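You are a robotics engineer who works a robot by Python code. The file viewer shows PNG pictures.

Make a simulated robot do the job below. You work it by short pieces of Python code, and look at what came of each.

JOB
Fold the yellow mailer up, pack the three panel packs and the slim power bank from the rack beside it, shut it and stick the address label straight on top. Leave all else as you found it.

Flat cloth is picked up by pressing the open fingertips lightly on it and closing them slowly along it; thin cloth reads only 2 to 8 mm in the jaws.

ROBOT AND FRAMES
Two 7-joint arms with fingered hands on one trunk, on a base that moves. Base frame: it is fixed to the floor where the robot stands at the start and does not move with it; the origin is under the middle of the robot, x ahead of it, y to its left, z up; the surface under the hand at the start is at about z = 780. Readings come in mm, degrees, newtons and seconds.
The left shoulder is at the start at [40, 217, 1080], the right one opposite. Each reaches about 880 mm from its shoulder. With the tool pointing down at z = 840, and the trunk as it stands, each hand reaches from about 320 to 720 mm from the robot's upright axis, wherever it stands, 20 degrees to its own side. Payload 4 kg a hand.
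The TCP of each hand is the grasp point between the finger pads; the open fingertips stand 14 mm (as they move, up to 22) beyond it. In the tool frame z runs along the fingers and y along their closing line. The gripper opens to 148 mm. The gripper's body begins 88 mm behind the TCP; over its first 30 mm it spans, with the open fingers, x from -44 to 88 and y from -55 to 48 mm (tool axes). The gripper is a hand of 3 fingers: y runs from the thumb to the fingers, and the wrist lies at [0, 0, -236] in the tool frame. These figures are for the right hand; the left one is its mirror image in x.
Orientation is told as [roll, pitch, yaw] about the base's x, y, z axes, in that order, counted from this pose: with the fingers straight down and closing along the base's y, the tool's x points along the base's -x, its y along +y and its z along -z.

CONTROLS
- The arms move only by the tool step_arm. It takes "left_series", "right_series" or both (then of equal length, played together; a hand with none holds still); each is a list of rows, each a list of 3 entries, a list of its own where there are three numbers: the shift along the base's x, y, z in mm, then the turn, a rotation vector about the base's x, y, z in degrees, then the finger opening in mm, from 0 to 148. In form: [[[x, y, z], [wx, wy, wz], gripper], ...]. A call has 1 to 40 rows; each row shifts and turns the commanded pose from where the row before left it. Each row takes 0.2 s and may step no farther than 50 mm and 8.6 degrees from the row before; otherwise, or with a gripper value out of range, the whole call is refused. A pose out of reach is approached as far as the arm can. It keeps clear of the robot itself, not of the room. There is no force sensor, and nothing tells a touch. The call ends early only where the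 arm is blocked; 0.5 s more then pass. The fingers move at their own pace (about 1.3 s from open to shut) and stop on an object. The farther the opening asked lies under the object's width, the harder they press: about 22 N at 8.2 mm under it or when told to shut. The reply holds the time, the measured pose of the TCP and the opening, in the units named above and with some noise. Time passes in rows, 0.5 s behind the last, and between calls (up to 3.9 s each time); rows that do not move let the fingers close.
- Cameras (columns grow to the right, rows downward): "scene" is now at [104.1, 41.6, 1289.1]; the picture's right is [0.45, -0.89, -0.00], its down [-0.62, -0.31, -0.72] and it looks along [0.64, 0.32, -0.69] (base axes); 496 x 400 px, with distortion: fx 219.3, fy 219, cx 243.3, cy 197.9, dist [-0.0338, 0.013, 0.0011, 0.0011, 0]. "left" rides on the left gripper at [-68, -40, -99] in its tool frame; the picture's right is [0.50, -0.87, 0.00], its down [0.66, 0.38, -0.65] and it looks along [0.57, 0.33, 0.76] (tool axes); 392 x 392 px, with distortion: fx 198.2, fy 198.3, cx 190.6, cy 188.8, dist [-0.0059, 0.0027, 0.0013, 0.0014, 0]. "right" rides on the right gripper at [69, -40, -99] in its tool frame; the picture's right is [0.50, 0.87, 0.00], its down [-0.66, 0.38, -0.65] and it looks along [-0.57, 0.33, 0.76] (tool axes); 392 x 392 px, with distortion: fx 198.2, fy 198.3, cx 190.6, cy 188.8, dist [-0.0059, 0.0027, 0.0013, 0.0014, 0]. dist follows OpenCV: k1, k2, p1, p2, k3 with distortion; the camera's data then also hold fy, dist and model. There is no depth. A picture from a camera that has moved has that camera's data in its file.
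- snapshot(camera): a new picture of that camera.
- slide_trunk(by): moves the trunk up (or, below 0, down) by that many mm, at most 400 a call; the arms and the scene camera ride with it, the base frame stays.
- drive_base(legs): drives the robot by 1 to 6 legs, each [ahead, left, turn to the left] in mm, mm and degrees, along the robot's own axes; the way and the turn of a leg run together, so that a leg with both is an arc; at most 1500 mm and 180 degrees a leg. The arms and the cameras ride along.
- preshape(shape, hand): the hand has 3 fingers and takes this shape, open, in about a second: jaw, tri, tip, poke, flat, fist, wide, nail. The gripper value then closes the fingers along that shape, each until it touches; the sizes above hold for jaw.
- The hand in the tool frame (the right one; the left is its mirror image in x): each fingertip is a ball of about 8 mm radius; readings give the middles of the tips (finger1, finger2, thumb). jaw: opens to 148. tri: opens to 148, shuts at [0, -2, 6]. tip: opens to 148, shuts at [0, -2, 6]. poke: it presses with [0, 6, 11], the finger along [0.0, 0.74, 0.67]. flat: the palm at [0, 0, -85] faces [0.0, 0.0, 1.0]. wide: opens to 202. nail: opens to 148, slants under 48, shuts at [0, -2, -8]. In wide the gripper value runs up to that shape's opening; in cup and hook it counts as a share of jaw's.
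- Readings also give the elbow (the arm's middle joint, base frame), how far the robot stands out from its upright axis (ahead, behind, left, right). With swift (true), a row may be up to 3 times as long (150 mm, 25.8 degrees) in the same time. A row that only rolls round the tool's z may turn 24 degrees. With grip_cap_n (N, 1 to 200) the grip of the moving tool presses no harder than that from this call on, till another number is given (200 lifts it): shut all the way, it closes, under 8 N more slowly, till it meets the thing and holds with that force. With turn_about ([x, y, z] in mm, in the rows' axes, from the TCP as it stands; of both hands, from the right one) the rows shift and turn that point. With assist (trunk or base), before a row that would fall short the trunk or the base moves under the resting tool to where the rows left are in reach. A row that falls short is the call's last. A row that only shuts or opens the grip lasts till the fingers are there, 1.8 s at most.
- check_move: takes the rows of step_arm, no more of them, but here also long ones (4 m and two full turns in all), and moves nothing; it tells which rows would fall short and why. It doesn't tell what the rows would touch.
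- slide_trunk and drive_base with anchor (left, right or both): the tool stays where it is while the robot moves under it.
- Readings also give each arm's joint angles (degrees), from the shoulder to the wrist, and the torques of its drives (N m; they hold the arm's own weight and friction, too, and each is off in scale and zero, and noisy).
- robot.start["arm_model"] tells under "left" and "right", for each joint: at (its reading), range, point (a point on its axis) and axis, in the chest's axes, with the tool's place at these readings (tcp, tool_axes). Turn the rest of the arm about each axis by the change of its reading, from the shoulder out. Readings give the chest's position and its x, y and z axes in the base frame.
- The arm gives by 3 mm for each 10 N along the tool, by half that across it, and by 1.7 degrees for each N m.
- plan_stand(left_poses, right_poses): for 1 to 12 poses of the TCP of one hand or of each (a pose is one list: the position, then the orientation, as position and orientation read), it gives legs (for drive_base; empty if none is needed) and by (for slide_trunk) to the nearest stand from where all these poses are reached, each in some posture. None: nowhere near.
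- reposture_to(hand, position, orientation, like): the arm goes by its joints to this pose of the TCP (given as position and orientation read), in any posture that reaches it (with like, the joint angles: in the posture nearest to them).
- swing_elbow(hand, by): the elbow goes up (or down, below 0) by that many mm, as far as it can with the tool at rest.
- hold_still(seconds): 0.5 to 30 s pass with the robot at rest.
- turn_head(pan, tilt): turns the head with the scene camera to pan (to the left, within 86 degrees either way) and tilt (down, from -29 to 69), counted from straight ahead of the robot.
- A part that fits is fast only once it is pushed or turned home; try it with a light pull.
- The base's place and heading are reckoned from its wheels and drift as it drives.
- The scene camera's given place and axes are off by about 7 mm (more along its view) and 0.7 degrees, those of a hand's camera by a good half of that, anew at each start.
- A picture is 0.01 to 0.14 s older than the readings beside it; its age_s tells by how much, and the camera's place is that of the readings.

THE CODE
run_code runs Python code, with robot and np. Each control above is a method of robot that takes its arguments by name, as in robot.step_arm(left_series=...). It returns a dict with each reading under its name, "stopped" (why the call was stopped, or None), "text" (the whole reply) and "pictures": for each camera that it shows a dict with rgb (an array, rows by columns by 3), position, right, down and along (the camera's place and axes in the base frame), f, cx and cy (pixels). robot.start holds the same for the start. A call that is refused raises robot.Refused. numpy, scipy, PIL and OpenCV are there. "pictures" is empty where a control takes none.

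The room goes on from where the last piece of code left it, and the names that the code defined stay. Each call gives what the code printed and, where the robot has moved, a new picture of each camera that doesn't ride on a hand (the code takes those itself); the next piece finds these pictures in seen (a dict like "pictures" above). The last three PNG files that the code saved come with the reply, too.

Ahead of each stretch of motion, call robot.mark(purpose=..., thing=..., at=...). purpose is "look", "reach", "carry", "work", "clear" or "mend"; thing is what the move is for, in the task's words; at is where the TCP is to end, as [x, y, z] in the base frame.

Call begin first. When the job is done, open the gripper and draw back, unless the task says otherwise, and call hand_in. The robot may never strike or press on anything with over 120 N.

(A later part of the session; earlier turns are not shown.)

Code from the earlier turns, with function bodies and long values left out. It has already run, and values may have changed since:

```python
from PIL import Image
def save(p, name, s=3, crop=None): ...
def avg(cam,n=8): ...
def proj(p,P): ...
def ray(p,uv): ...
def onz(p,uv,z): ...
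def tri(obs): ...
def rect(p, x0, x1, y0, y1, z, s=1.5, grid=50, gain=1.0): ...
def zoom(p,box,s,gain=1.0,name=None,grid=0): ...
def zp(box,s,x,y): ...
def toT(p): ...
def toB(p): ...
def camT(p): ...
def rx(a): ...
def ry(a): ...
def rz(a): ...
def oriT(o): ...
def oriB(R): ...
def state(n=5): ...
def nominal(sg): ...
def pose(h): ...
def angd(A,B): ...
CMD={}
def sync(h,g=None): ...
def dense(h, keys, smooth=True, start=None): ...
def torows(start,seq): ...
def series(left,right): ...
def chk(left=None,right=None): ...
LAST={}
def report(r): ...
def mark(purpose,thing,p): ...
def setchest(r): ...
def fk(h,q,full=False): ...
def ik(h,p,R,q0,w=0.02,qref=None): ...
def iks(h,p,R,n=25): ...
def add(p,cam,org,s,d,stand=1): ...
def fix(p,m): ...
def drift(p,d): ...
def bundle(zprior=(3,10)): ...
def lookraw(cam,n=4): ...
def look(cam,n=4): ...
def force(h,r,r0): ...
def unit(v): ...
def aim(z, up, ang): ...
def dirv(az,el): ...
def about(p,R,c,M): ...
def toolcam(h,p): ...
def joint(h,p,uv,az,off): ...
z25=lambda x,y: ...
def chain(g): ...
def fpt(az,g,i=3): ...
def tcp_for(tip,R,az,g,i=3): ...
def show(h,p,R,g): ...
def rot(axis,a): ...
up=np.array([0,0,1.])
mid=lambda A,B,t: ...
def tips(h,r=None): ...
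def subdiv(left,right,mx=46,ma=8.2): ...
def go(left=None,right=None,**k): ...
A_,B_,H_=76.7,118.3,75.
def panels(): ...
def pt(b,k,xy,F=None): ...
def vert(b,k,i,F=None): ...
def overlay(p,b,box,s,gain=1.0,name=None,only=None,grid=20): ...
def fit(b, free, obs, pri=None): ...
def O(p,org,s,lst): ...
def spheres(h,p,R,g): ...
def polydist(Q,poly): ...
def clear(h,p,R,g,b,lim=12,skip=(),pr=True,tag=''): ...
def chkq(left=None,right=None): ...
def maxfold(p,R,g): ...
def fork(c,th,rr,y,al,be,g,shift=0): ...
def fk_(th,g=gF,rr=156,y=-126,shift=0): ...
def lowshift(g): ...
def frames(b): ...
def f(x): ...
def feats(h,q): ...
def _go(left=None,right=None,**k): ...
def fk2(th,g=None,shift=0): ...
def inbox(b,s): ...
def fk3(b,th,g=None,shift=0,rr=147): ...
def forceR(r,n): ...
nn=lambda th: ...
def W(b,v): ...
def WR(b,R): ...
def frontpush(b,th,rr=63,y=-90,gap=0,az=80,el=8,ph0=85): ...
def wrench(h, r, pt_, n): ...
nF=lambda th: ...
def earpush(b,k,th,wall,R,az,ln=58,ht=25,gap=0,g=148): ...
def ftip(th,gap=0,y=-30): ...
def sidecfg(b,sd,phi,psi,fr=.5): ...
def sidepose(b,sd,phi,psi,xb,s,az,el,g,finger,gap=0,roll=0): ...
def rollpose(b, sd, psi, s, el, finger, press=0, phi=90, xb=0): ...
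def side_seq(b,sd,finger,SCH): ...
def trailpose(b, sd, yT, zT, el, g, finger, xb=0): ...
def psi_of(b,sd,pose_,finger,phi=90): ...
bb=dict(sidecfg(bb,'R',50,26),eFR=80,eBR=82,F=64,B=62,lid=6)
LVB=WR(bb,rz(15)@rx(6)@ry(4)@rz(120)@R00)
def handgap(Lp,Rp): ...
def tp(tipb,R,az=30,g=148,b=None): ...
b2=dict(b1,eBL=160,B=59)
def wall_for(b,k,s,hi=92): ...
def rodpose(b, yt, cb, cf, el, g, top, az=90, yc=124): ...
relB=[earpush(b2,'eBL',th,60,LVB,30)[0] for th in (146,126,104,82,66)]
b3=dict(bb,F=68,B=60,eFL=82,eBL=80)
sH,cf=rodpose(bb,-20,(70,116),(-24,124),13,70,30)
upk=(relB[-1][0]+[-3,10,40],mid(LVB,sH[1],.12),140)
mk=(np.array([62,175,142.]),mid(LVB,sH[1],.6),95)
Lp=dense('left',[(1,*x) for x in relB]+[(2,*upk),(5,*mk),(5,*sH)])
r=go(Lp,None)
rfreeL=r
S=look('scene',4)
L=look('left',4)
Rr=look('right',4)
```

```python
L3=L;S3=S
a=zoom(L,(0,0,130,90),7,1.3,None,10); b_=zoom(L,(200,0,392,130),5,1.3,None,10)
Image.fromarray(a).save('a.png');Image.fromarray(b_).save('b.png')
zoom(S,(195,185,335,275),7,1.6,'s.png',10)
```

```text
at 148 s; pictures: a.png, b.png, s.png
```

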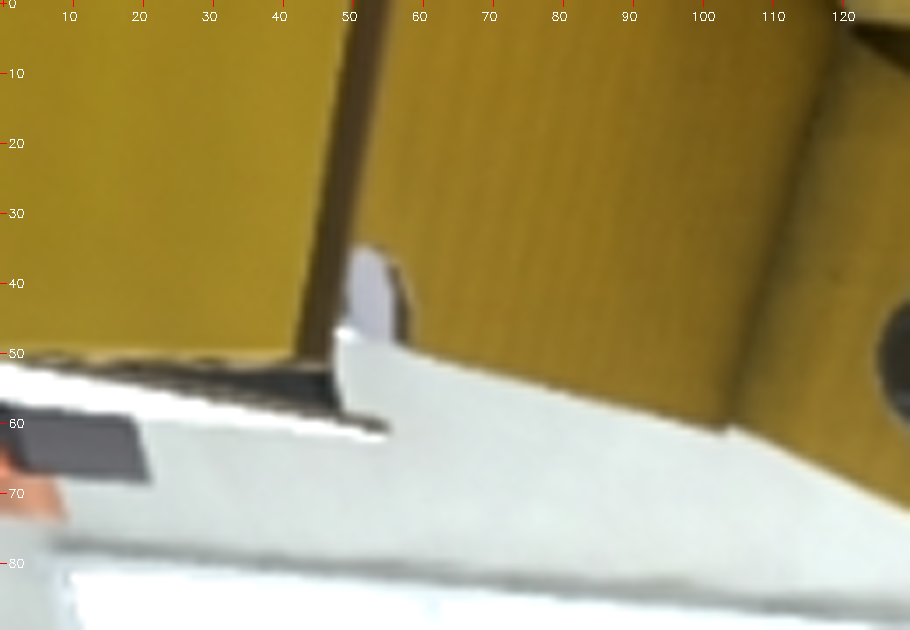

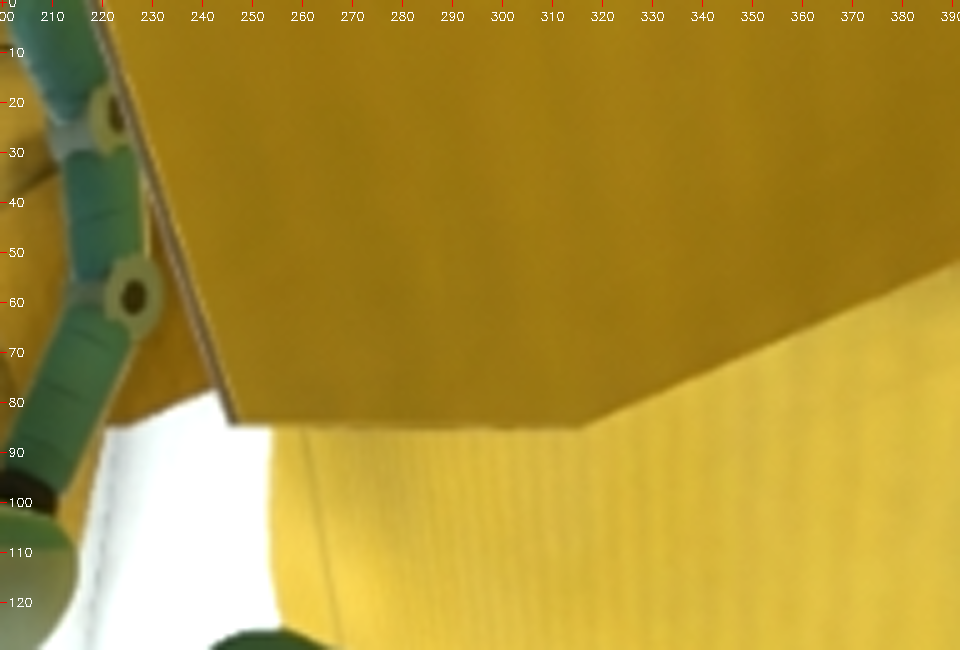

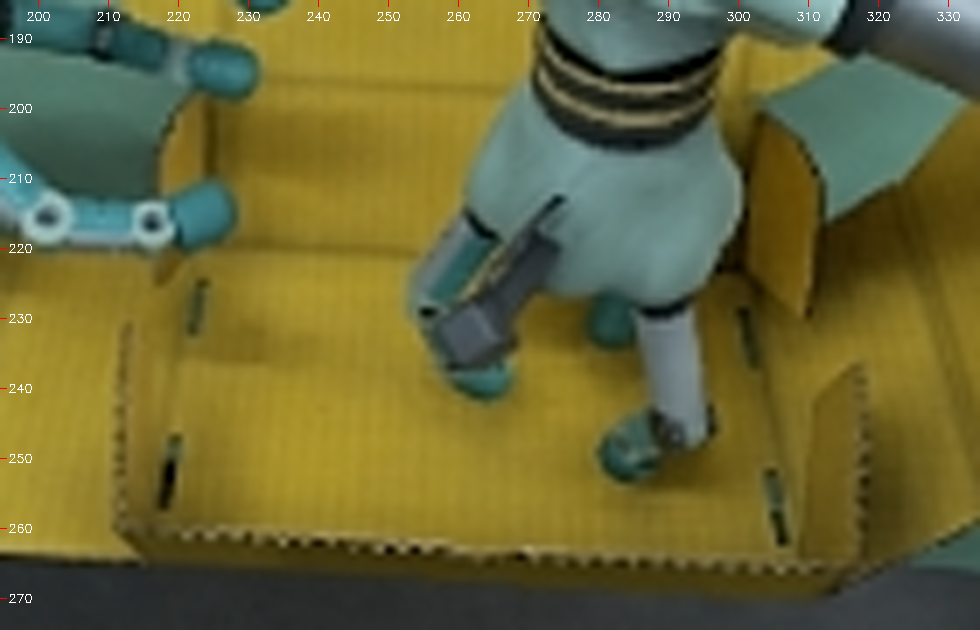

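```python
obs=[(L3,'eFL',(-133.7,189,-2.5),np.array([42.5,50.])),(L3,'eFL',(-133.7,189,0),np.array([47.7,50.5])),(L3,'eBL',(133.7,189,-2.5),np.array([247,84.])),(L3,'eBL',(145.7,163,-2.5),np.array([316,85.3])),(L3,'F',(-151.7,-115.5,0),np.array([103.5,61.5])),
     (S3,'F',(-151.7,115.5,-1),np.array([211.7,260.5])),(S3,'F',(-151.7,-115.5,-1),np.array([317,266.])),(S3,'eFL',(-133.7,189,-1),np.array([212.8,230.5])),(S3,'eFR',(-133.7,-189,-1),np.array([317.3,236.5])),(S3,'eBL',(145.7,163,-1),np.array([219,200.5]))]
b4=fit(b3,['x','F','eFL','B','eBL','eFR'],obs,{'x':2})
def rodc(b,k,ln,w,rad=10.,th=None):
    # centre of a finger lying on the ear's top edge at ln, in box axes
    s=-1 if k[1]=='F' else 1;c=dict(b,x=0,y=0,yaw=0);c[k[1]]=w
    if th: c[k]=th
    ht=73-4*ln/47.5
    return pt(c,k,(s*(A_+ht+rad),115.5+ln+rad*.084,-1.25))
for w in (60,65,70,75,80,85,88,90,91.5): print(w,rodc(b4,'eBL',45,w),rodc(b4,'eBL',36,w),rodc(b4,'eFL',46,w),rodc(b4,'eFL',36,w))
```

```text
{'x': 36.8, 'F': 67.1, 'eFL': 80.6, 'B': 59.7, 'eBL': 80.2, 'eFR': 81.0} rms 0.78
60 [ 77.2 123.3  92.4] [ 85.2 121.8  88.7] [-76.2 123.1  92.9] [-85.2 121.5  88.7]
65 [ 69.2 123.3  92.1] [ 77.6 121.8  89.1] [-68.3 123.1  92.5] [-77.6 121.5  89.1]
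70 [ 61.3 123.3  91.1] [ 69.9 121.8  88.8] [-60.3 123.1  91.4] [-69.9 121.5  88.8]
75 [ 53.6 123.3  89.5] [ 62.3 121.8  87.9] [-52.5 123.1  89.6] [-62.3 121.5  87.9]
80 [ 46.  123.3  87.1] [ 54.8 121.8  86.3] [-44.9 123.1  87.2] [-54.8 121.5  86.3]
85 [ 38.6 123.3  84.1] [ 47.5 121.8  84.1] [-37.6 123.1  84.1] [-47.5 121.5  84.1]
88 [ 34.3 123.3  82. ] [ 43.2 121.8  82.4] [-33.3 123.1  81.9] [-43.2 121.5  82.4]
90 [ 31.5 123.3  80.5] [ 40.4 121.8  81.2] [-30.5 123.1  80.4] [-40.4 121.5  81.2]
91.5 [ 29.5 123.3  79.3] [ 38.3 121.8  80.2] [-28.4 123.1  79.1] [-38.3 121.5  80.2]
at 148 s; pictures: none, as the robot has not moved
```

```python
def rp(cb,zf,el=13,yt=-20,yc=123.3):
    D=96.2; dz=zf-cb[1]; cf=(cb[0]-np.sqrt(D*D-dz*dz),zf)
    return rodpose(b4,yt,cb,cf,el,70,30,yc=yc)
keys=[]
c0=rodc(b4,'eBL',44,60)
keys.append((3,*rp((c0[0]+1,c0[2]+4),106)[0]))
for w,zf in ((61,104),(65,103),(70,102),(75,101),(80,100),(85,99),(89,98)):
    c=rodc(b4,'eBL',44,w); s,cf=rp((c[0],c[2]-.7),zf); keys.append((1,*s))
    print(w,c,cf); clear('left',*s,dict(b4,B=w),lim=16); clear('right',*CMD['right'],dict(b4,B=w),lim=25,skip=['base'])
Lp=dense('left',keys)
print(handgap(Lp,[CMD['right']]),chkq(Lp,None))
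```

```text
61 [ 76.5 123.1  92. ] [-19.6 123.3 104.1]
 left [ 65.  93. 120.] {'eFL': 'f150_mid 14', 'eBL': 'f-90_mid -2'}
 right [ 44. -47.  11.] {'B': 'f150_mid 24', 'table': 'f30_tip -4'}
65 [ 70.2 123.1  91.8] [-26.1 123.3 103.1]
 left [ 59.  93. 120.] {'eFL': 'f150_mid 11', 'eBL': 'f-90_mid -2'}
 right [ 44. -47.  11.] {'B': 'f150_mid 24', 'table': 'f30_tip -4'}
70 [ 62.3 123.1  90.9] [-33.9 123.3 102.1]
 left [ 51.  93. 119.] {'eFL': 'f150_mid 9', 'eBL': 'f-90_mid -2'}
 right [ 44. -47.  11.] {'B': 'f150_mid 23', 'table': 'f30_tip -4'}
75 [ 54.5 123.1  89.3] [-41.6 123.3 101.1]
 left [ 43.  92. 117.] {'eFL': 'f150_mid 8', 'eBL': 'f-90_mid -2'}
 right [ 44. -47.  11.] {'B': 'f150_prox 20', 'table': 'f30_tip -4'}
80 [ 47.  123.1  87. ] [-49.  123.3 100.1]
 left [ 36.  92. 116.] {'eFL': 'f150_mid 6', 'eBL': 'f-90_mid -2'}
 right [ 44. -47.  11.] {'B': 'f150_prox 15', 'lid': 'f150_prox 24', 'table': 'f30_tip -4'}
85 [ 39.6 123.1  84.1] [-56.1 123.3  99.1]
 left [ 29.  92. 114.] {'eFL': 'f150_mid 5', 'eBL': 'f-90_mid -2'}
 right [ 44. -47.  11.] {'B': 'f150_prox 11', 'lid': 'f150_prox 19', 'tuck': 'wrist 15', 'table': 'f30_tip -4'}
89 [ 33.9 123.1  81.3] [-61.5 123.3  98.1]
 left [ 24.  92. 112.] {'eFL': 'f150_mid 4', 'eBL': 'f-90_mid -2'}
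 right [ 44. -47.  11.] {'B': 'f150_prox 7', 'lid': 'wrist 6', 'tuck': 'wrist -3', 'table': 'f30_tip -4'}
64 every row is in reach
at 148 s; pictures: scene
```

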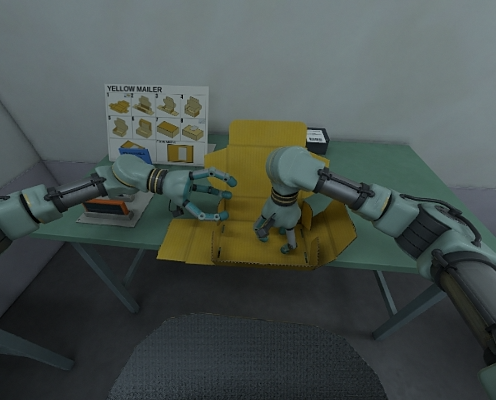

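```python
keys=[]
c0=rodc(b4,'eBL',45.5,60)
keys.append((3,*rp((c0[0]+.5,c0[2]+3),106)[0]))
for w,zf in ((61,104),(65,103),(70,102),(75,101),(80,100),(84,99),(88,98)):
    c=rodc(b4,'eBL',45.5,w); s,cf=rp((c[0],c[2]-.7),zf); keys.append((1,*s))
print(c,cf)
Lp=dense('left',keys)
mark('work','back wall of the mailer',Lp[-1][0])
r=go(Lp,None); print('force',force('left',r,rfreeL))
S=look('scene',4);L=look('left',4)
b5=dict(b4,B=88)
overlay(S,b5,(130,90,380,280),4,name='s.png',only=['base','F','B','eFL','eBL','lid'])
overlay(L,b5,(0,0,392,392),2.5,name='l.png',only=['base','F','B','eFL','eBL','wL'])
```

```text
[ 33.8 123.4  82. ] [-61.7 123.3  98.1]
t 150.3 stopped: None
left at [ 23.4  90.8 112.3] err [-0.4 -1.   0.2] rot err [ 0.1 -0.2  0.2] gap 68.6 
   tips [[-37.2, 21.1, 6.3], [36.8, 20.4, 6.3], [-0.1, -42.3, 6.2]] 
   q [65.9, 53.3, -79.3, 100.0, -41.6, 51.4, 31.0] tau [15.02, 3.61, 8.1, 1.08, 0.26, 0.13, 0.15] elbow [-190.1  498.6  208.1]
right at [ 46.2 -45.1  17. ] err [2.2 2.  5.5] rot err [-0.2 -0.1 -0.2] gap 56.4 
   tips [[27.8, 16.3, 5.3], [-28.8, 17.4, 4.5], [0.7, -36.0, 4.7]] 
   q [72.8, 18.1, -73.0, 94.8, 120.0, -128.3, 87.0] tau [11.55, 0.98, 2.39, 0.09, -0.44, -0.31, -0.06] elbow [ -67.2 -295.2  202.7]
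force [ 0.7 -0.8  0.9]
at 150 s; pictures: scene, s.png, l.png
```

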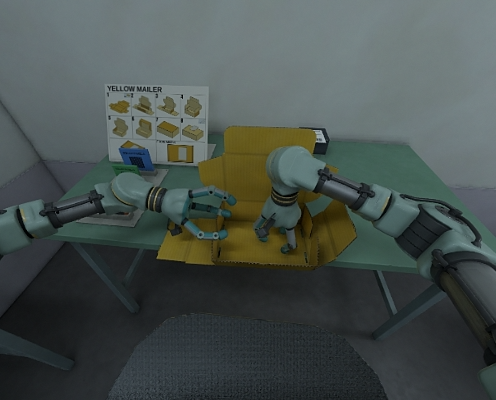

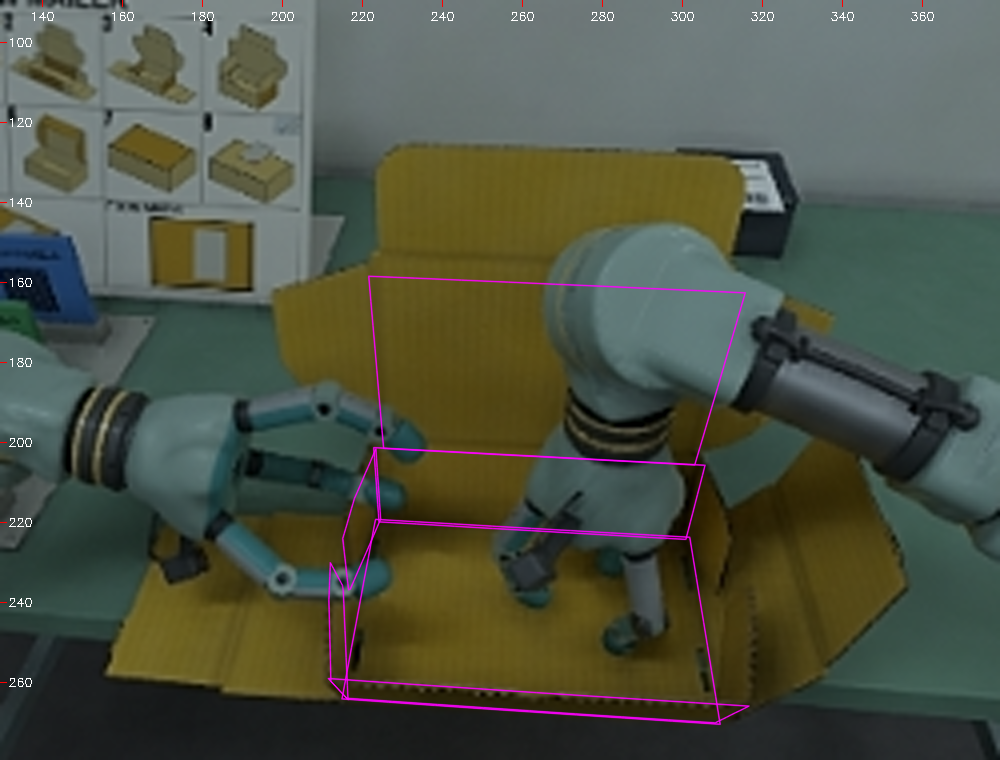

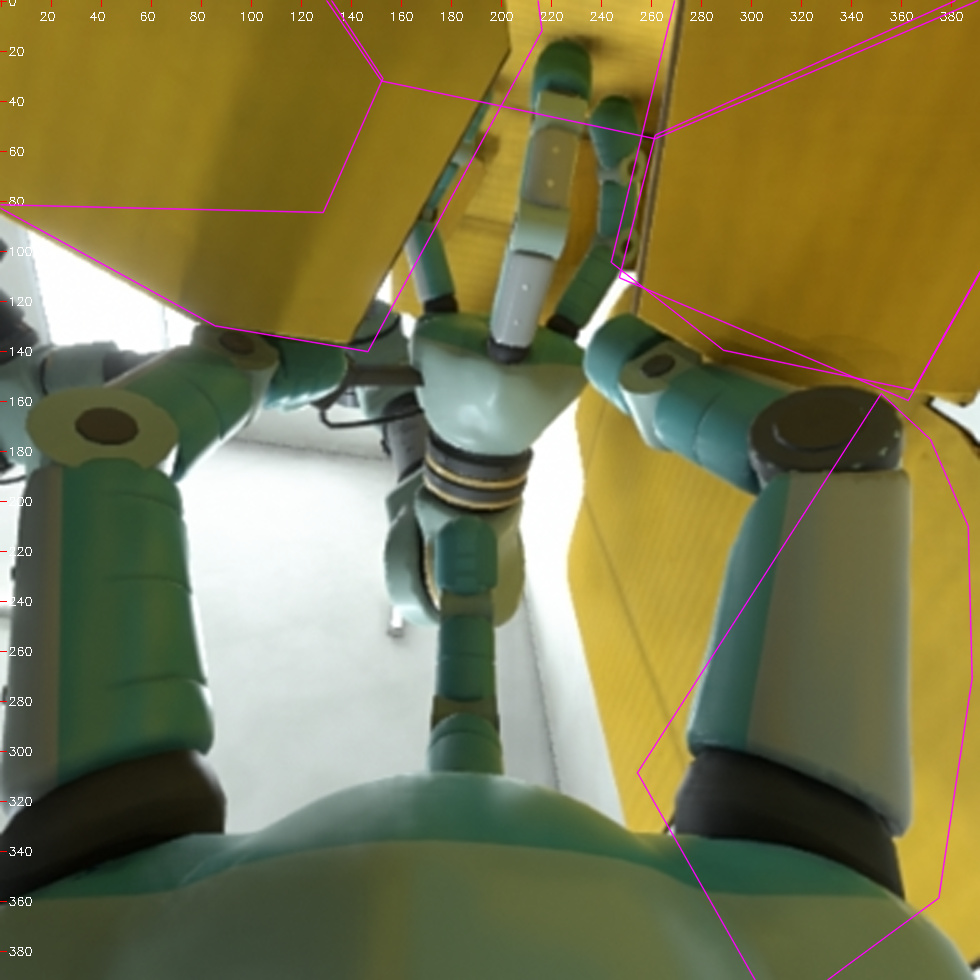

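```python
L4=L;S4=S
zoom(L,(225,90,392,210),6,1.3,'a.png',10)
zoom(L,(0,70,170,190),6,1.3,'b.png',10)
for B in (82,84,86,88):
    c=dict(b4,B=B)
    print(B,[np.round(proj(L,pt(c,'eBL',v))[0],1).tolist() for v in ((133.7,189,-2.5),(145.7,163,-2.5),(149.7,115.5,-2.5),(100,189,-2.5))],proj(S,vert(c,'lid',2))[0],proj(S,vert(c,'tuck',4))[0])
print([np.round(proj(L,pt(b4,'eFL',v))[0],1).tolist() for v in ((-133.7,189,-2.5),(-145.7,163,-2.5))])
```

```text
82 [[256.9, 126.0], [304.1, 152.8], [383.7, 158.3], [275.4, 22.9]] [223.1 153.5] [229.8 125.6]
84 [[253.3, 119.4], [300.0, 149.1], [378.8, 158.1], [274.9, 13.1]] [222.6 155. ] [229.2 127.4]
86 [[249.9, 112.5], [296.1, 145.2], [374.1, 157.7], [274.6, 2.8]] [222.2 156.7] [228.7 129.5]
88 [[246.6, 105.1], [292.2, 141.0], [369.4, 157.2], [274.6, -7.9]] [221.7 158.6] [228.1 131.7]
[[144.8, 141.0], [82.1, 130.4]]
at 150 s; pictures: a.png, b.png
```

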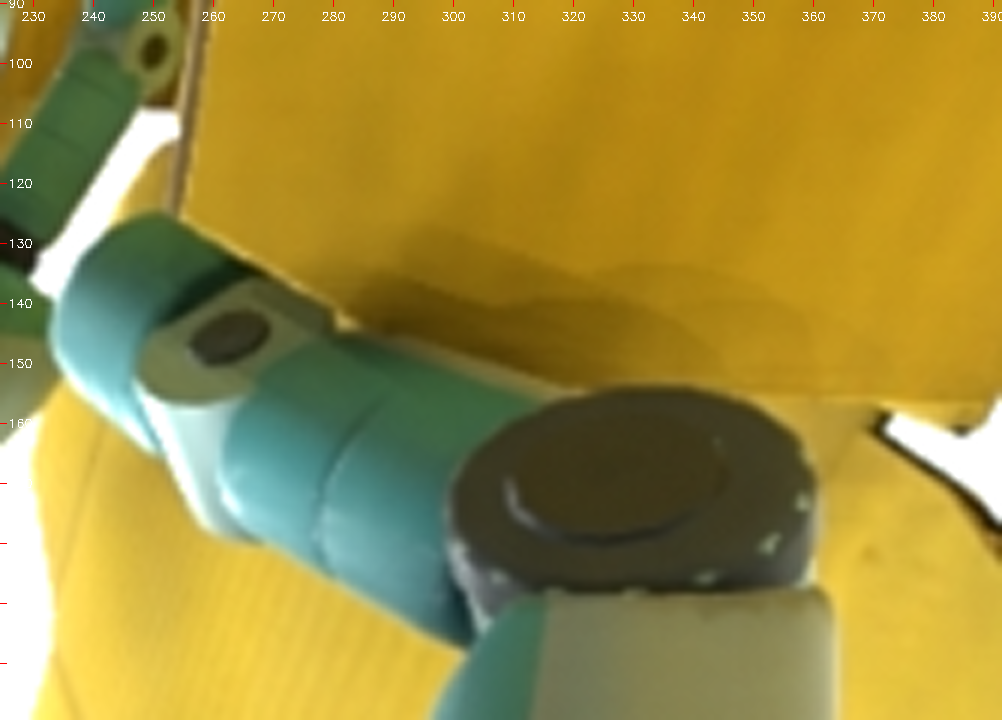

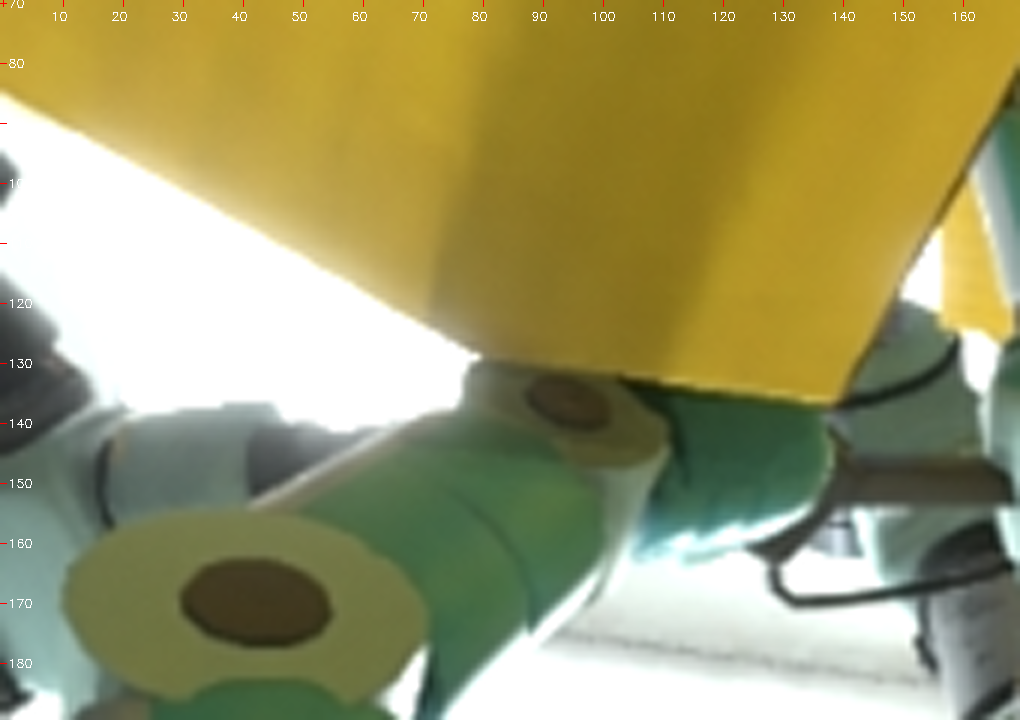

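```python
def arc(c,w0,w,s):
    # rotate a point (X,z) with the wall s (+1 back, -1 front) from angle w0 to w
    h=np.array([s*76.7,1.25]);a=np.radians(w-w0)*s
    return h+np.array([[np.cos(a),-np.sin(a)],[np.sin(a),np.cos(a)]])@(np.array(c)-h)
cb0=np.array([33.8,81.3])
def rp2(cb,cf,g=70,el=13,yt=-20,yc=123.3): return rodpose(b4,yt,cb,cf,el,g,30,yc=yc)
cb=arc(cb0,82.3,86,1); print(cb)
c=rodc(b4,'eFL',43,67,rad=7.5); print(c)
keys=[(1,*rp(arc(cb0,82.3,84.5,1),96)[0]),(1,*rp(cb,93)[0])]
s,cf0=rp(cb,88.8); keys.append((2,*s)); cf0=cf0[[0,2]]; print('front lands',cf0)
for wb in (84,82,80,78.5):
    cbb=arc(cb0,82.3,wb,1)
    wf=[w for w in np.arange(60,95,.1) if np.linalg.norm(arc(cf0,67.5,w,-1)-cbb)<=96.3][0]
    cff=arc(cf0,67.5,wf,-1); print(wb,round(wf,1),cbb,cff)
    keys.append((1,*rp2(cbb,cff)[0]))
Lp=dense('left',keys)
mark('work','front and back walls of the mailer',Lp[-1][0])
r=go(Lp,None); print('force',force('left',r,rfreeL))
S=look('scene',4);L=look('left',4)
b5=dict(b4,B=78.5,F=wf)
overlay(S,b5,(130,90,380,280),4,name='s.png',only=['base','F','B','eFL','eBL','lid'])
overlay(L,b5,(0,0,392,250),2.5,name='l.png',only=['eFL','eBL'])
```

```text
[28.7 78.4]
[-67.1 122.6  88.8]
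front lands [-67.7  88.9]
84 69.6 [31.4 80. ] [-64.5  88.5]
82 71.4 [34.2 81.5] [-61.7  88.1]
80 73.2 [37. 83.] [-59.   87.6]
78.5 74.6 [39.2 84. ] [-56.9  87.1]
t 152.6 stopped: None
left at [ 24.2  90.6 109.6] err [-1.  -1.3  1.3] rot err [0.4 0.2 0.2] gap 69.4 
   tips [[-37.2, 21.1, 6.3], [36.8, 20.4, 6.3], [-0.1, -42.3, 6.2]] 
   q [64.2, 53.8, -77.7, 101.5, -43.1, 48.7, 26.0] tau [14.75, 3.47, 6.46, 0.79, -0.26, -0.16, 0.02] elbow [-192.4  499.2  198.6]
right at [ 46.2 -45.1  17.1] err [2.2 2.1 5.6] rot err [-0.2 -0.1 -0.2] gap 56.4 
   tips [[27.8, 16.3, 5.3], [-28.8, 17.4, 4.5], [0.7, -36.0, 4.7]] 
   q [72.8, 18.1, -73.0, 94.8, 120.0, -128.3, 86.9] tau [11.59, 0.94, 2.39, 0.07, -0.45, -0.27, -0.02] elbow [ -67.2 -295.2  202.7]
force [-0.4  0.8  4.4]
at 153 s; pictures: scene, s.png, l.png
```

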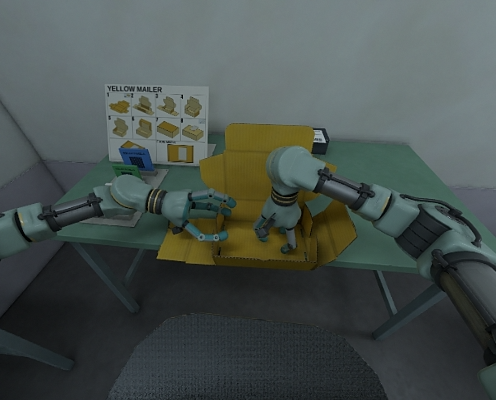

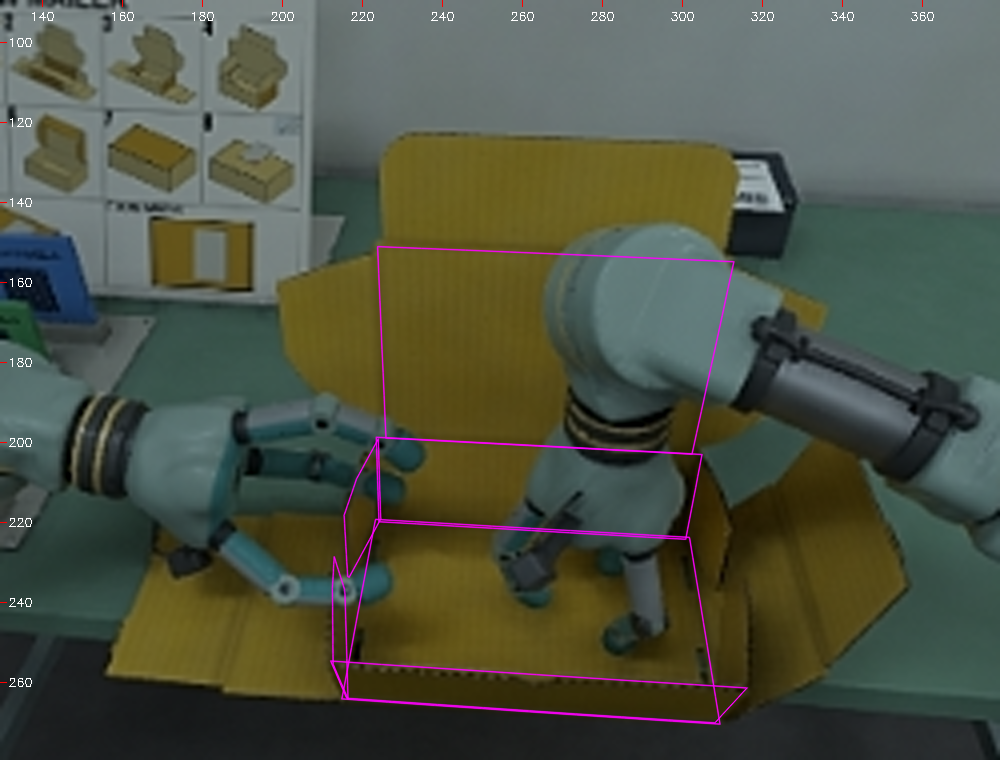

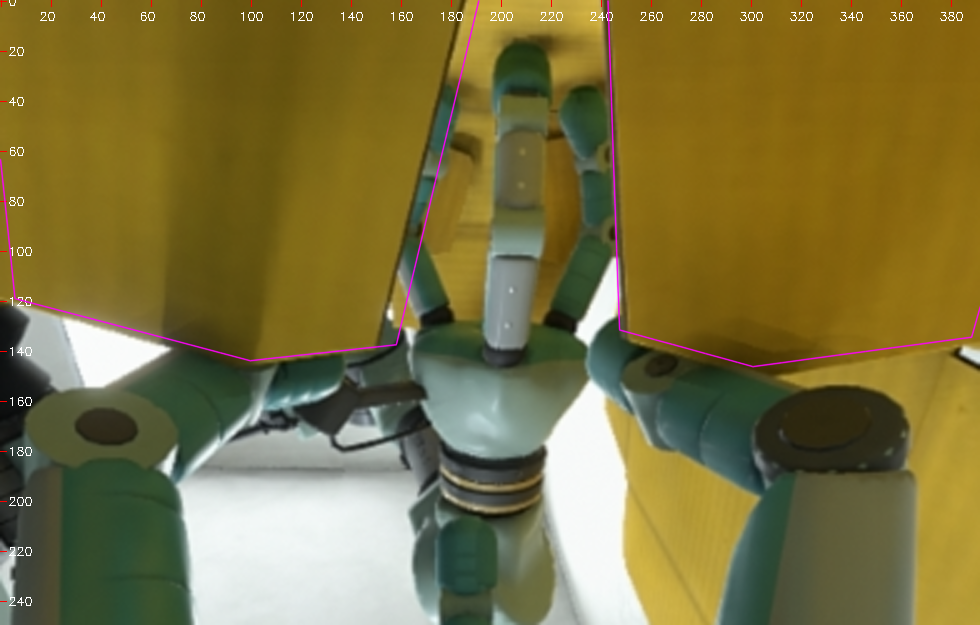

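```python
def Dof(g,yt=-20):
    ch=np.array(chain(g));return np.sqrt(3)*np.interp(yt,ch[:,1],ch[:,0])
def both(g,dw=0,dz=0):
    # equal lean (back minus front = dw) for the spacing of opening g
    for w in np.arange(70,95,.05):
        cbb=arc(cb0,82.3,w+dw/2,1);cff=arc(cf0,67.5,w-dw/2,-1)
        if np.linalg.norm(cbb-cff)<=Dof(g): break
    print(g,round(w,1),cbb,cff)
    return rp2(cbb+[0,dz],cff+[0,dz],g)[0]
Lp=[both(64,3),both(57,2)]
r=go(Lp,None); print('force',force('left',r,rfreeL))
L=look('left',4)
overlay(L,dict(b4,B=80,F=78),(0,0,392,250),2.5,name='l.png',only=['eFL','eBL'])
```

```text
64 77.6 [38.3 83.6] [-54.7  86.6]
57 79.1 [36.8 82.9] [-51.6  85.7]
t 153.7 stopped: None
left at [ 27.9  91.5 108.7] err [ 0.9 -0.9  4. ] rot err [ 0.1 -0.5  0.3] gap 53.2 
   tips [[-27.6, 17.8, 6.2], [32.1, 17.7, 5.5], [-0.6, -35.0, 6.5]] 
   q [63.7, 53.6, -77.2, 100.9, -42.9, 49.0, 24.6] tau [12.38, 4.11, 3.67, 0.08, -0.74, -0.11, 0.11] elbow [-194.   499.1  200.2]
right at [ 46.1 -45.1  17.1] err [2.1 2.  5.6] rot err [-0.2 -0.1 -0.2] gap 56.4 
   tips [[27.8, 16.3, 5.3], [-30.2, 17.2, 4.6], [0.0, -35.5, 5.2]] 
   q [72.8, 18.1, -72.9, 94.7, 119.9, -128.3, 86.9] tau [11.81, 0.46, 1.89, -0.36, -0.24, -0.19, -0.07] elbow [ -67.2 -295.2  202.7]
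force [0.6 0.3 9.1]
at 155 s; pictures: scene, l.png
```

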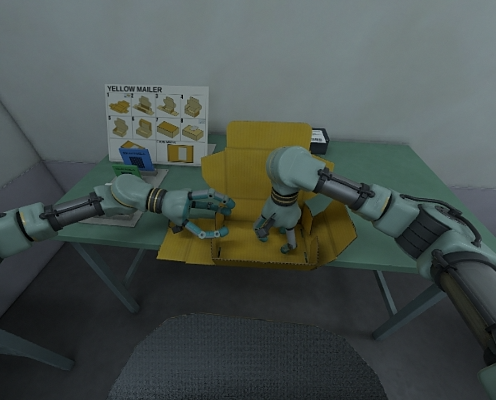

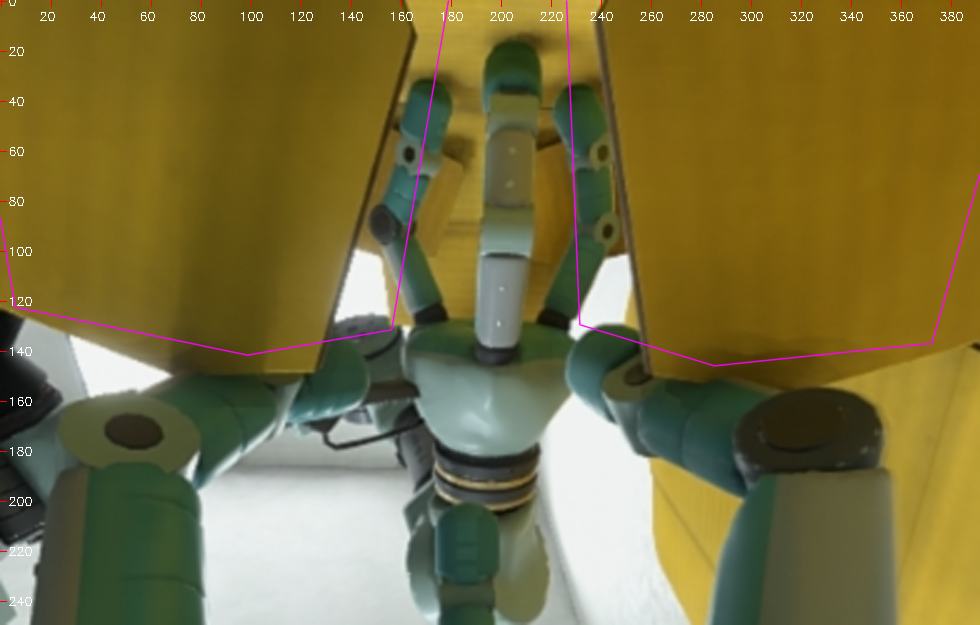

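```python
L5=L;S5=look('scene',4)
zoom(L,(0,90,392,200),3,1.3,'a.png',10)
obs=[(L5,'eFL',(-133.7,189,-2.5),np.array([126.5,148.5])),(L5,'eFL',(-81.7,189,-2.5),np.array([165,14.])),(L5,'eBL',(133.7,189,-2.5),np.array([260.5,150.])),(L5,'eBL',(145.7,163,-2.5),np.array([322,155.]))]
b6=fit(dict(b4,B=72,F=69),['F','eFL','B','eBL'],obs)
overlay(L,b6,(0,0,392,250),2.5,name='l.png',only=['eFL','eBL'])
overlay(S5,b6,(130,90,380,280),4,name='s.png',only=['base','F','B','eFL','eBL','lid'])
p,R=pose('left')
for a,g in ((150,57.4),(-90,54)):
    print(a,[np.round(rz(-b6['yaw'])@(p+R@fpt(a,g,i)-[b6['x'],b6['y'],0]),1).tolist() for i in (3,2,1)])
c=dict(b6,x=0,y=0,yaw=0)
for k in ('eFL','eBL'): print(k,[np.round(vert(c,k,i),1).tolist() for i in (3,4,5)])
```

```text
{'F': 68.2, 'eFL': 80.9, 'B': 73.9, 'eBL': 73.0} rms 3.32
150 [[-36.8, 94.9, 90.8], [-47.1, 113.3, 89.5], [-57.0, 146.7, 91.9]]
-90 [[25.2, 95.0, 89.2], [35.4, 113.4, 87.0], [45.6, 146.8, 88.3]]
eFL [[-30.3, 125.9, 81.2], [-58.6, 121.8, 82.8], [-103.6, 114.3, 69.1]]
eBL [[24.6, 135.8, 75.6], [51.8, 128.2, 80.2], [96.6, 114.3, 71.5]]
at 155 s; pictures: a.png, l.png, s.png
```

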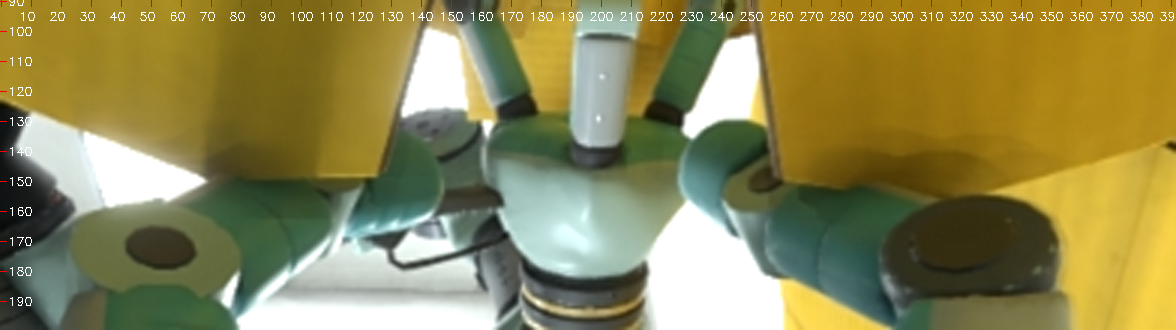

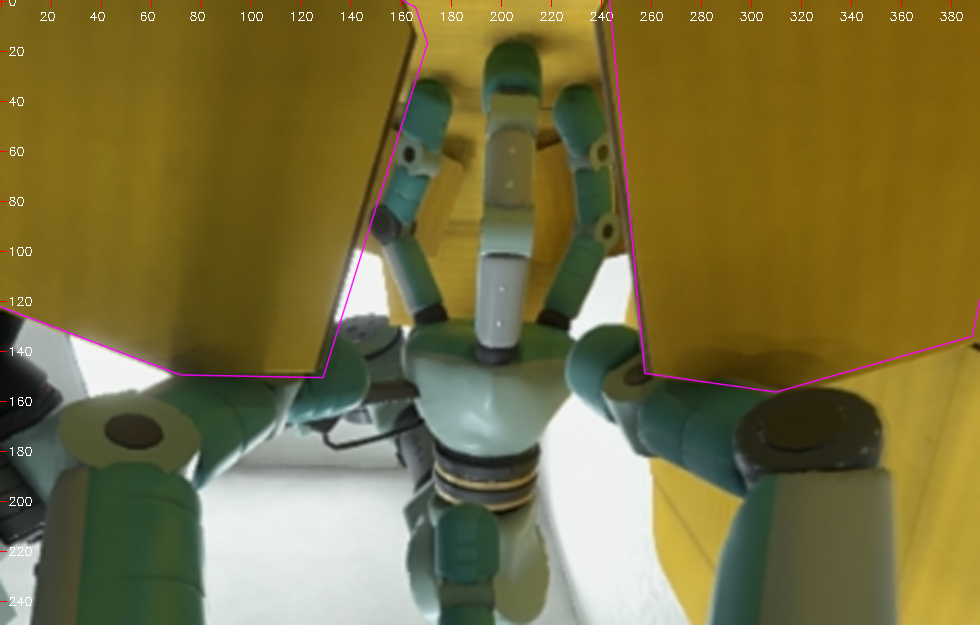

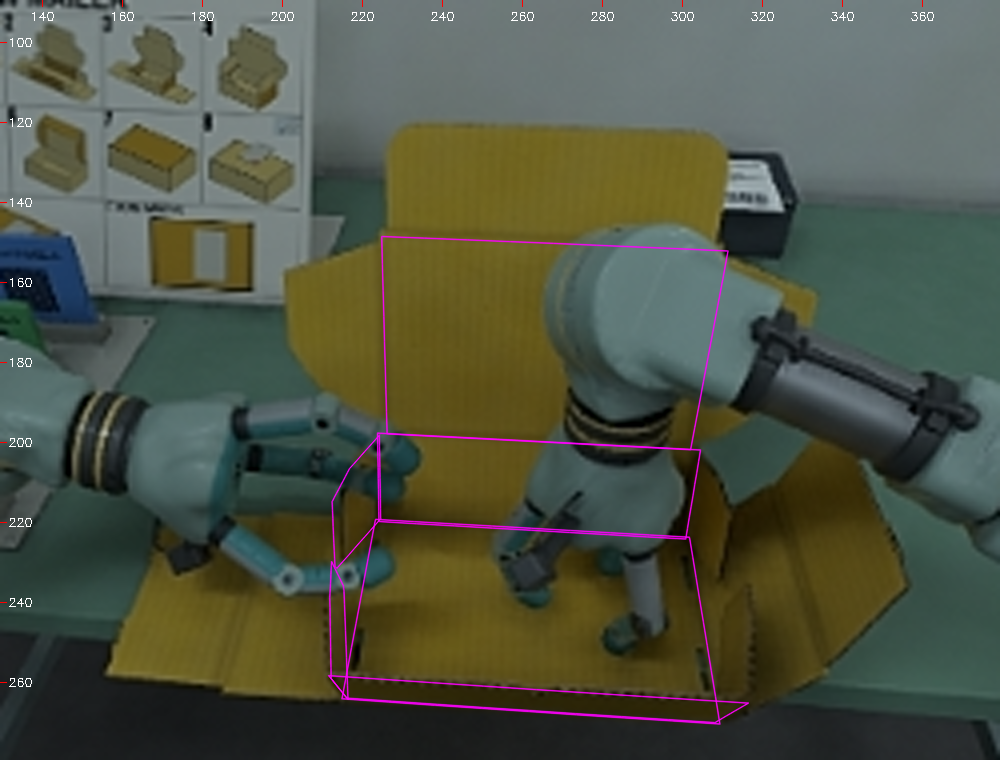

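```python
cb1=np.array([39.,87.4]);cf1=np.array([-50.,90.3])
def both2(g,el,pre,yc=125.,yt=-22,sw=0):
    D=Dof(g,yt)
    for u in np.arange(0,30,.05):
        wf=67+u; wb=max(72,wf) if u>8 else 72+u*3/8
        cbb=arc(cb1,72,wb,1);cff=arc(cf1,67,wf,-1)
        if np.linalg.norm(cbb-cff)<=D: break
    print(g,round(D,1),round(wb,1),round(wf,1),cbb,cff)
    return rp2(cbb-[0,pre],cff-[0,pre],g,el,yt,yc)[0]
s0=both2(57,13,4.5); print(s0[0],CMD['left'][0])
P=[both2(g,el,6.5) for g,el in ((57,13),(51,14),(45,15),(39,15.5),(33,16))]
Lp=[(P[i][0],P[i][1],P[max(i-1,0)][2]) for i in range(len(P))]+[P[-1]]
for s in Lp: print(s[0],s[2])
clear('left',*Lp[-1],b6,lim=25)
r=go(Lp,None); print('force',force('left',r,rfreeL))
L=look('left',4);S=look('scene',4)
overlay(L,dict(b4,B=77,F=77),(0,0,392,250),2.5,name='l.png',only=['eFL','eBL'])
overlay(S,dict(b4,B=77,F=77),(130,90,380,280),4,name='s.png',only=['base','F','B','lid'])
```

```text
57 89.8 72.0 67.0 [39.  87.4] [-50.   90.3]
[ 28.5  92.2 104.7] [ 26.9  92.5 104.7]
57 89.8 72.0 67.0 [39.  87.4] [-50.   90.3]
51 86.1 72.5 68.4 [38.2 87. ] [-47.8  89.6]
45 82.4 73.2 70.2 [37.2 86.6] [-45.1  88.7]
39 78.7 73.9 72.0 [36.2 86.1] [-42.4  87.7]
33 74.7 74.6 73.9 [35.1 85.6] [-39.5  86.4]
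[ 28.5  92.2 102.7] 57
[ 29.5  92.1 100.6] 57
[30.2 92.1 98.4] 51
[30.9 92.3 96.4] 45
[31.7 92.5 94.2] 39
[31.7 92.5 94.2] 33
 left [32. 92. 94.] {'eFL': 'f150_mid -7', 'eBL': 'f-90_mid -7', 'sL': 'cam 24', 'iL': 'cam 16', 'table': 'cam 19'}
t 157.5 stopped: None
left at [34.2 92.  98.7] err [ 2.5 -0.5  4.5] rot err [ 0.4 -0.2  0.1] gap 28.2 
   tips [[-13.0, 12.8, 4.9], [21.1, 12.1, 5.8], [0.6, -20.3, 4.6]] 
   q [66.2, 52.9, -79.4, 99.4, -46.2, 49.6, 26.2] tau [10.54, 2.84, 2.14, 1.82, -0.8, 0.62, -0.13] elbow [-186.4  495.5  207.6]
right at [ 46.6 -45.   17.2] err [2.6 2.1 5.7] rot err [-0.1 -0.1 -0.2] gap 57.3 
   tips [[27.8, 16.3, 5.3], [-30.2, 17.2, 4.6], [0.3, -35.7, 5.1]] 
   q [72.8, 18.1, -72.9, 94.8, 120.0, -128.3, 87.0] tau [11.98, 1.73, 1.52, 0.55, -0.66, -0.19, 0.05] elbow [ -66.8 -296.8  201.6]
force [ 3.8  2.9 11.1]
at 158 s; pictures: scene, l.png, s.png
```

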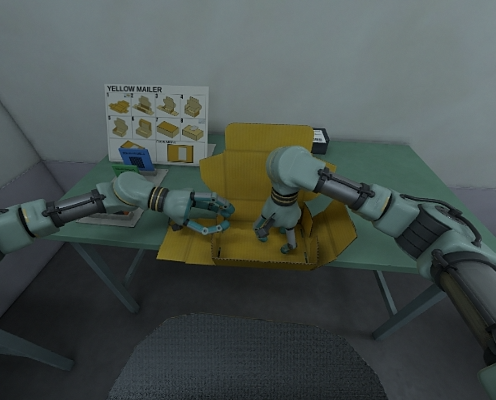

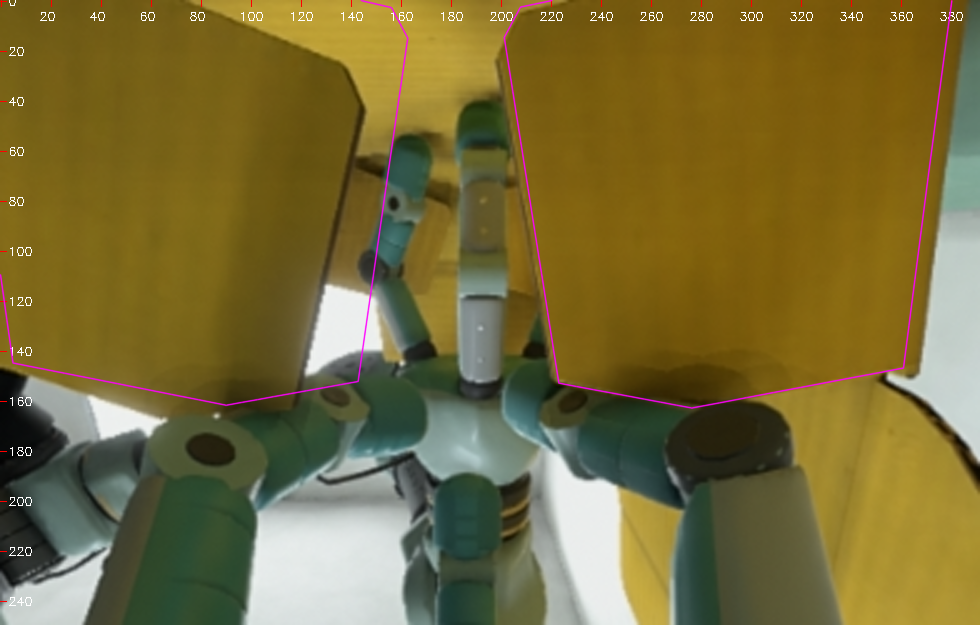

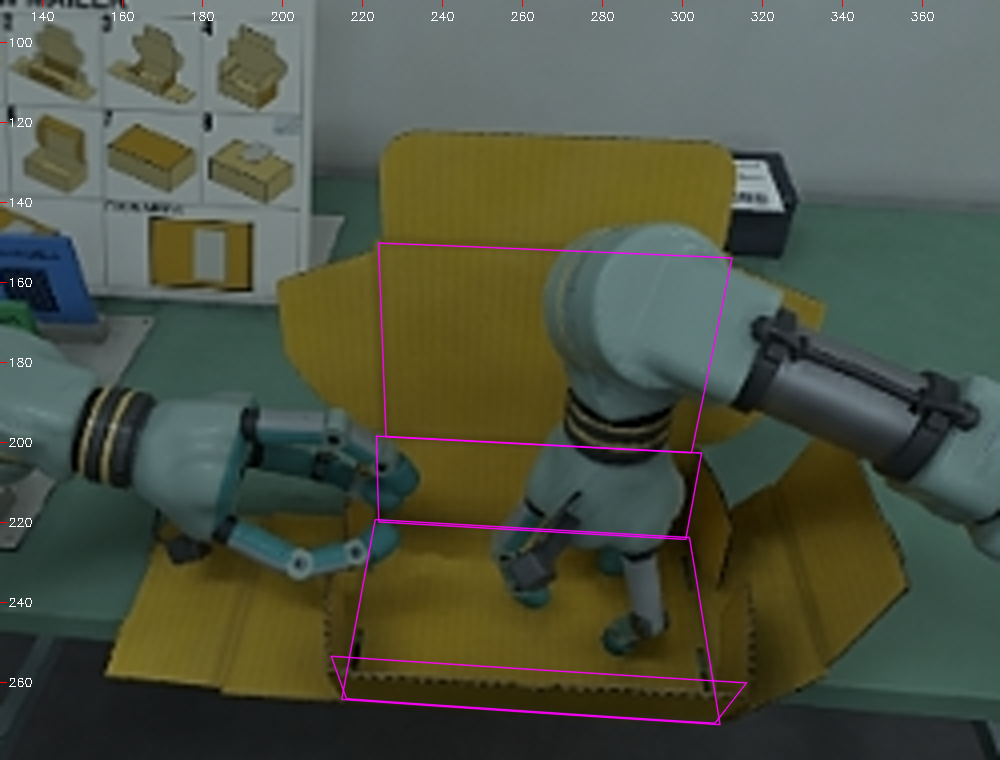

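```python
L6=L;S6=S
obs=[(L6,'eFL',(-133.7,189,-2.5),np.array([118,163.])),(L6,'eFL',(-81.7,189,-2.5),np.array([143.5,42.])),(L6,'eFL',(-78.7,180,-1),np.array([137,27.])),(L6,'eBL',(133.7,189,-2.5),np.array([223,153.])),(L6,'eBL',(81.7,189,-2.5),np.array([200.5,24.])),(L6,'eBL',(149.7,115.5,-2.5),np.array([366,149.5]))]
b7=fit(dict(b4,B=77,F=70),['F','eFL','B','eBL'],obs[:1]+obs[3:4]+obs[5:]+[(S6,'F',(-151.7,115.5,-1),np.array([211.7,258.])),(S6,'F',(-151.7,-115.5,-1),np.array([316.8,263.5])),(S6,'lid',2,np.array([224.3,149.8]))])
overlay(L,b7,(0,0,392,250),2.5,name='l.png',only=['eFL','eBL'])
def rods(b,r=None):
    r=r or LAST['r'];p,R=pose('left');t=np.array(r['left_fingertips']);out={}
    for a,i,k in ((150,1,'eFL'),(-90,2,'eBL')):
        g=2*(np.hypot(*t[i,:2])-8);ch=np.array([p+R@fpt(a,g,j) for j in (3,2,1)])
        Rk,o=frames(b)[k];q=(ch-o)@Rk;u=np.interp(1.25,-q[:,2],[0,1,2]);f=lambda A:np.array([np.interp(u,[0,1,2],A[:,j]) for j in range(3)])
        e=f(q);c=rz(-b['yaw'])@(f(ch)-[b['x'],b['y'],0]);ln=e[1]-115.5;ht=abs(e[0])-A_
        top=np.interp(ln,[0,47.5,73.5],[73,69,57]);print(k,'g %.0f'%g,'centre',c,'ln %.1f ht %.1f over edge %.1f'%(ln,ht,ht-top),'link %.2f'%u);out[k]=c
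    return out
o=rods(b7)
```

```text
{'F': 74.5, 'eFL': 70.8, 'B': 76.8, 'eBL': 82.6} rms 1.13
eFL g 33 centre [-41.1 135.3  85.4] ln 60.2 ht 71.5 over edge 8.4 link 1.69
eBL g 25 centre [ 34.5 123.3  85.5] ln 60.7 ht 72.4 over edge 9.5 link 1.34
at 158 s; pictures: l.png
```

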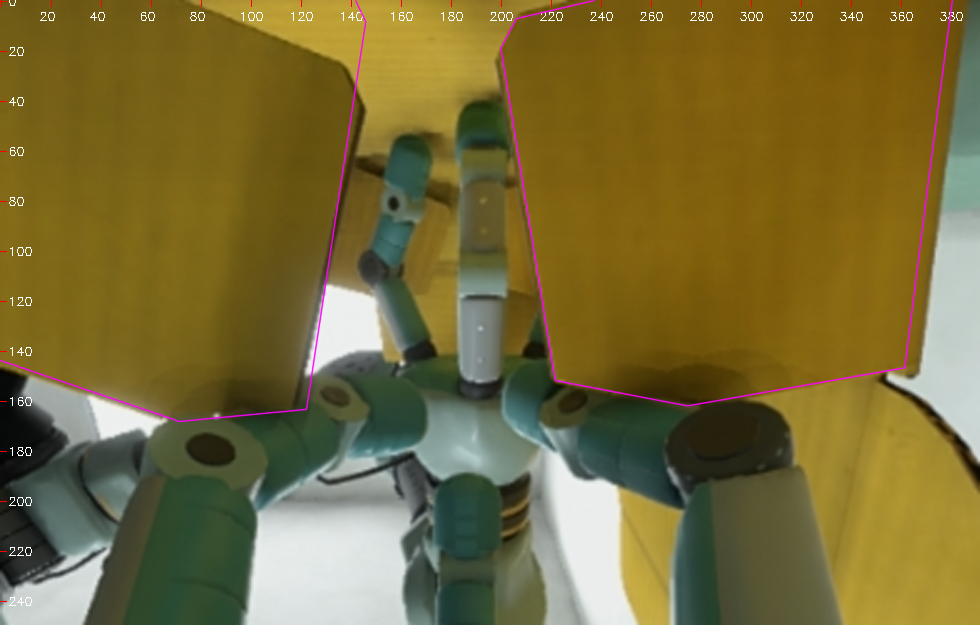

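```python
cb2=np.array([35.,85.5])
def rp3(wb,zf,g,pre=6,el=15,yc=124.,yt=-21):
    cb=arc(cb2,77,wb,1)-[0,pre];D=Dof(g,yt);dz=zf-cb[1]
    s,cf=rodpose(b4,yt,cb,(cb[0]-np.sqrt(D*D-dz*dz),zf),el,g,30,yc=yc);print(wb,g,cb,cf);return s
Lp=[rp3(77.5,87,33),rp3(79,92,39),rp3(81,94,46),rp3(83,94,53),rp3(85,94,60),rp3(86.5,93,66),rp3(87.5,92,66)]
mark('mend','front and back walls of the mailer',Lp[-1][0])
r=go(Lp,None); print('force',force('left',r,rfreeL))
L=look('left',4);S=look('scene',4)
b8=dict(b4,B=87,F=67.5,eBL=82,eFL=79)
overlay(L,b8,(0,0,392,250),2.5,name='l.png',only=['eFL','eBL'])
overlay(S,b8,(130,90,380,280),4,name='s.png',only=['base','F','B','lid'])
o=rods(b8)
```

```text
77.5 33 [34.3 79.1] [-39.2 124.   87. ]
79 39 [32.1 78. ] [-44.6 124.   92. ]
81 46 [29.2 76.4] [-51.2 124.   94. ]
83 53 [26.4 74.7] [-58.1 124.   94. ]
85 60 [23.7 72.9] [-64.9 124.   94. ]
86.5 66 [21.7 71.5] [-70.8 124.   93. ]
87.5 66 [20.3 70.5] [-72.1 124.   92. ]
t 159.6 stopped: None
left at [ 12.2  88.9 104.2] err [-0.5 -1.7  2.4] rot err [ 0.7 -0.6  0.2] gap 70.3 
   tips [[-35.4, 20.0, 6.3], [35.5, 21.2, 6.2], [-0.3, -45.9, 5.8]] 
   q [68.3, 53.9, -83.2, 101.9, -41.9, 49.9, 34.5] tau [12.64, 2.99, 5.62, -0.29, -0.29, -0.31, 0.18] elbow [-187.6  501.8  214.4]
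right at [ 44.2 -43.4  17.4] err [0.2 3.8 5.9] rot err [ 0.  -0.3 -0.2] gap 56.8 
   tips [[27.8, 16.7, 4.9], [-31.5, 16.3, 4.9], [-0.1, -35.4, 5.2]] 
   q [72.7, 18.0, -72.8, 94.7, 119.7, -128.3, 86.8] tau [11.63, 0.79, 1.87, 0.21, 0.0, -0.13, 0.02] elbow [ -67.6 -296.7  202.4]
force [-0.8  1.5  6.4]
eFL g 67 centre [-73.1 123.1  94.3] ln 39.7 ht 84.5 over edge 14.9 link 1.30
eBL g 76 centre [ 22.5 123.6  71.7] ln 58.4 ht 67.5 over edge 3.5 link 1.27
at 160 s; pictures: scene, l.png, s.png
```

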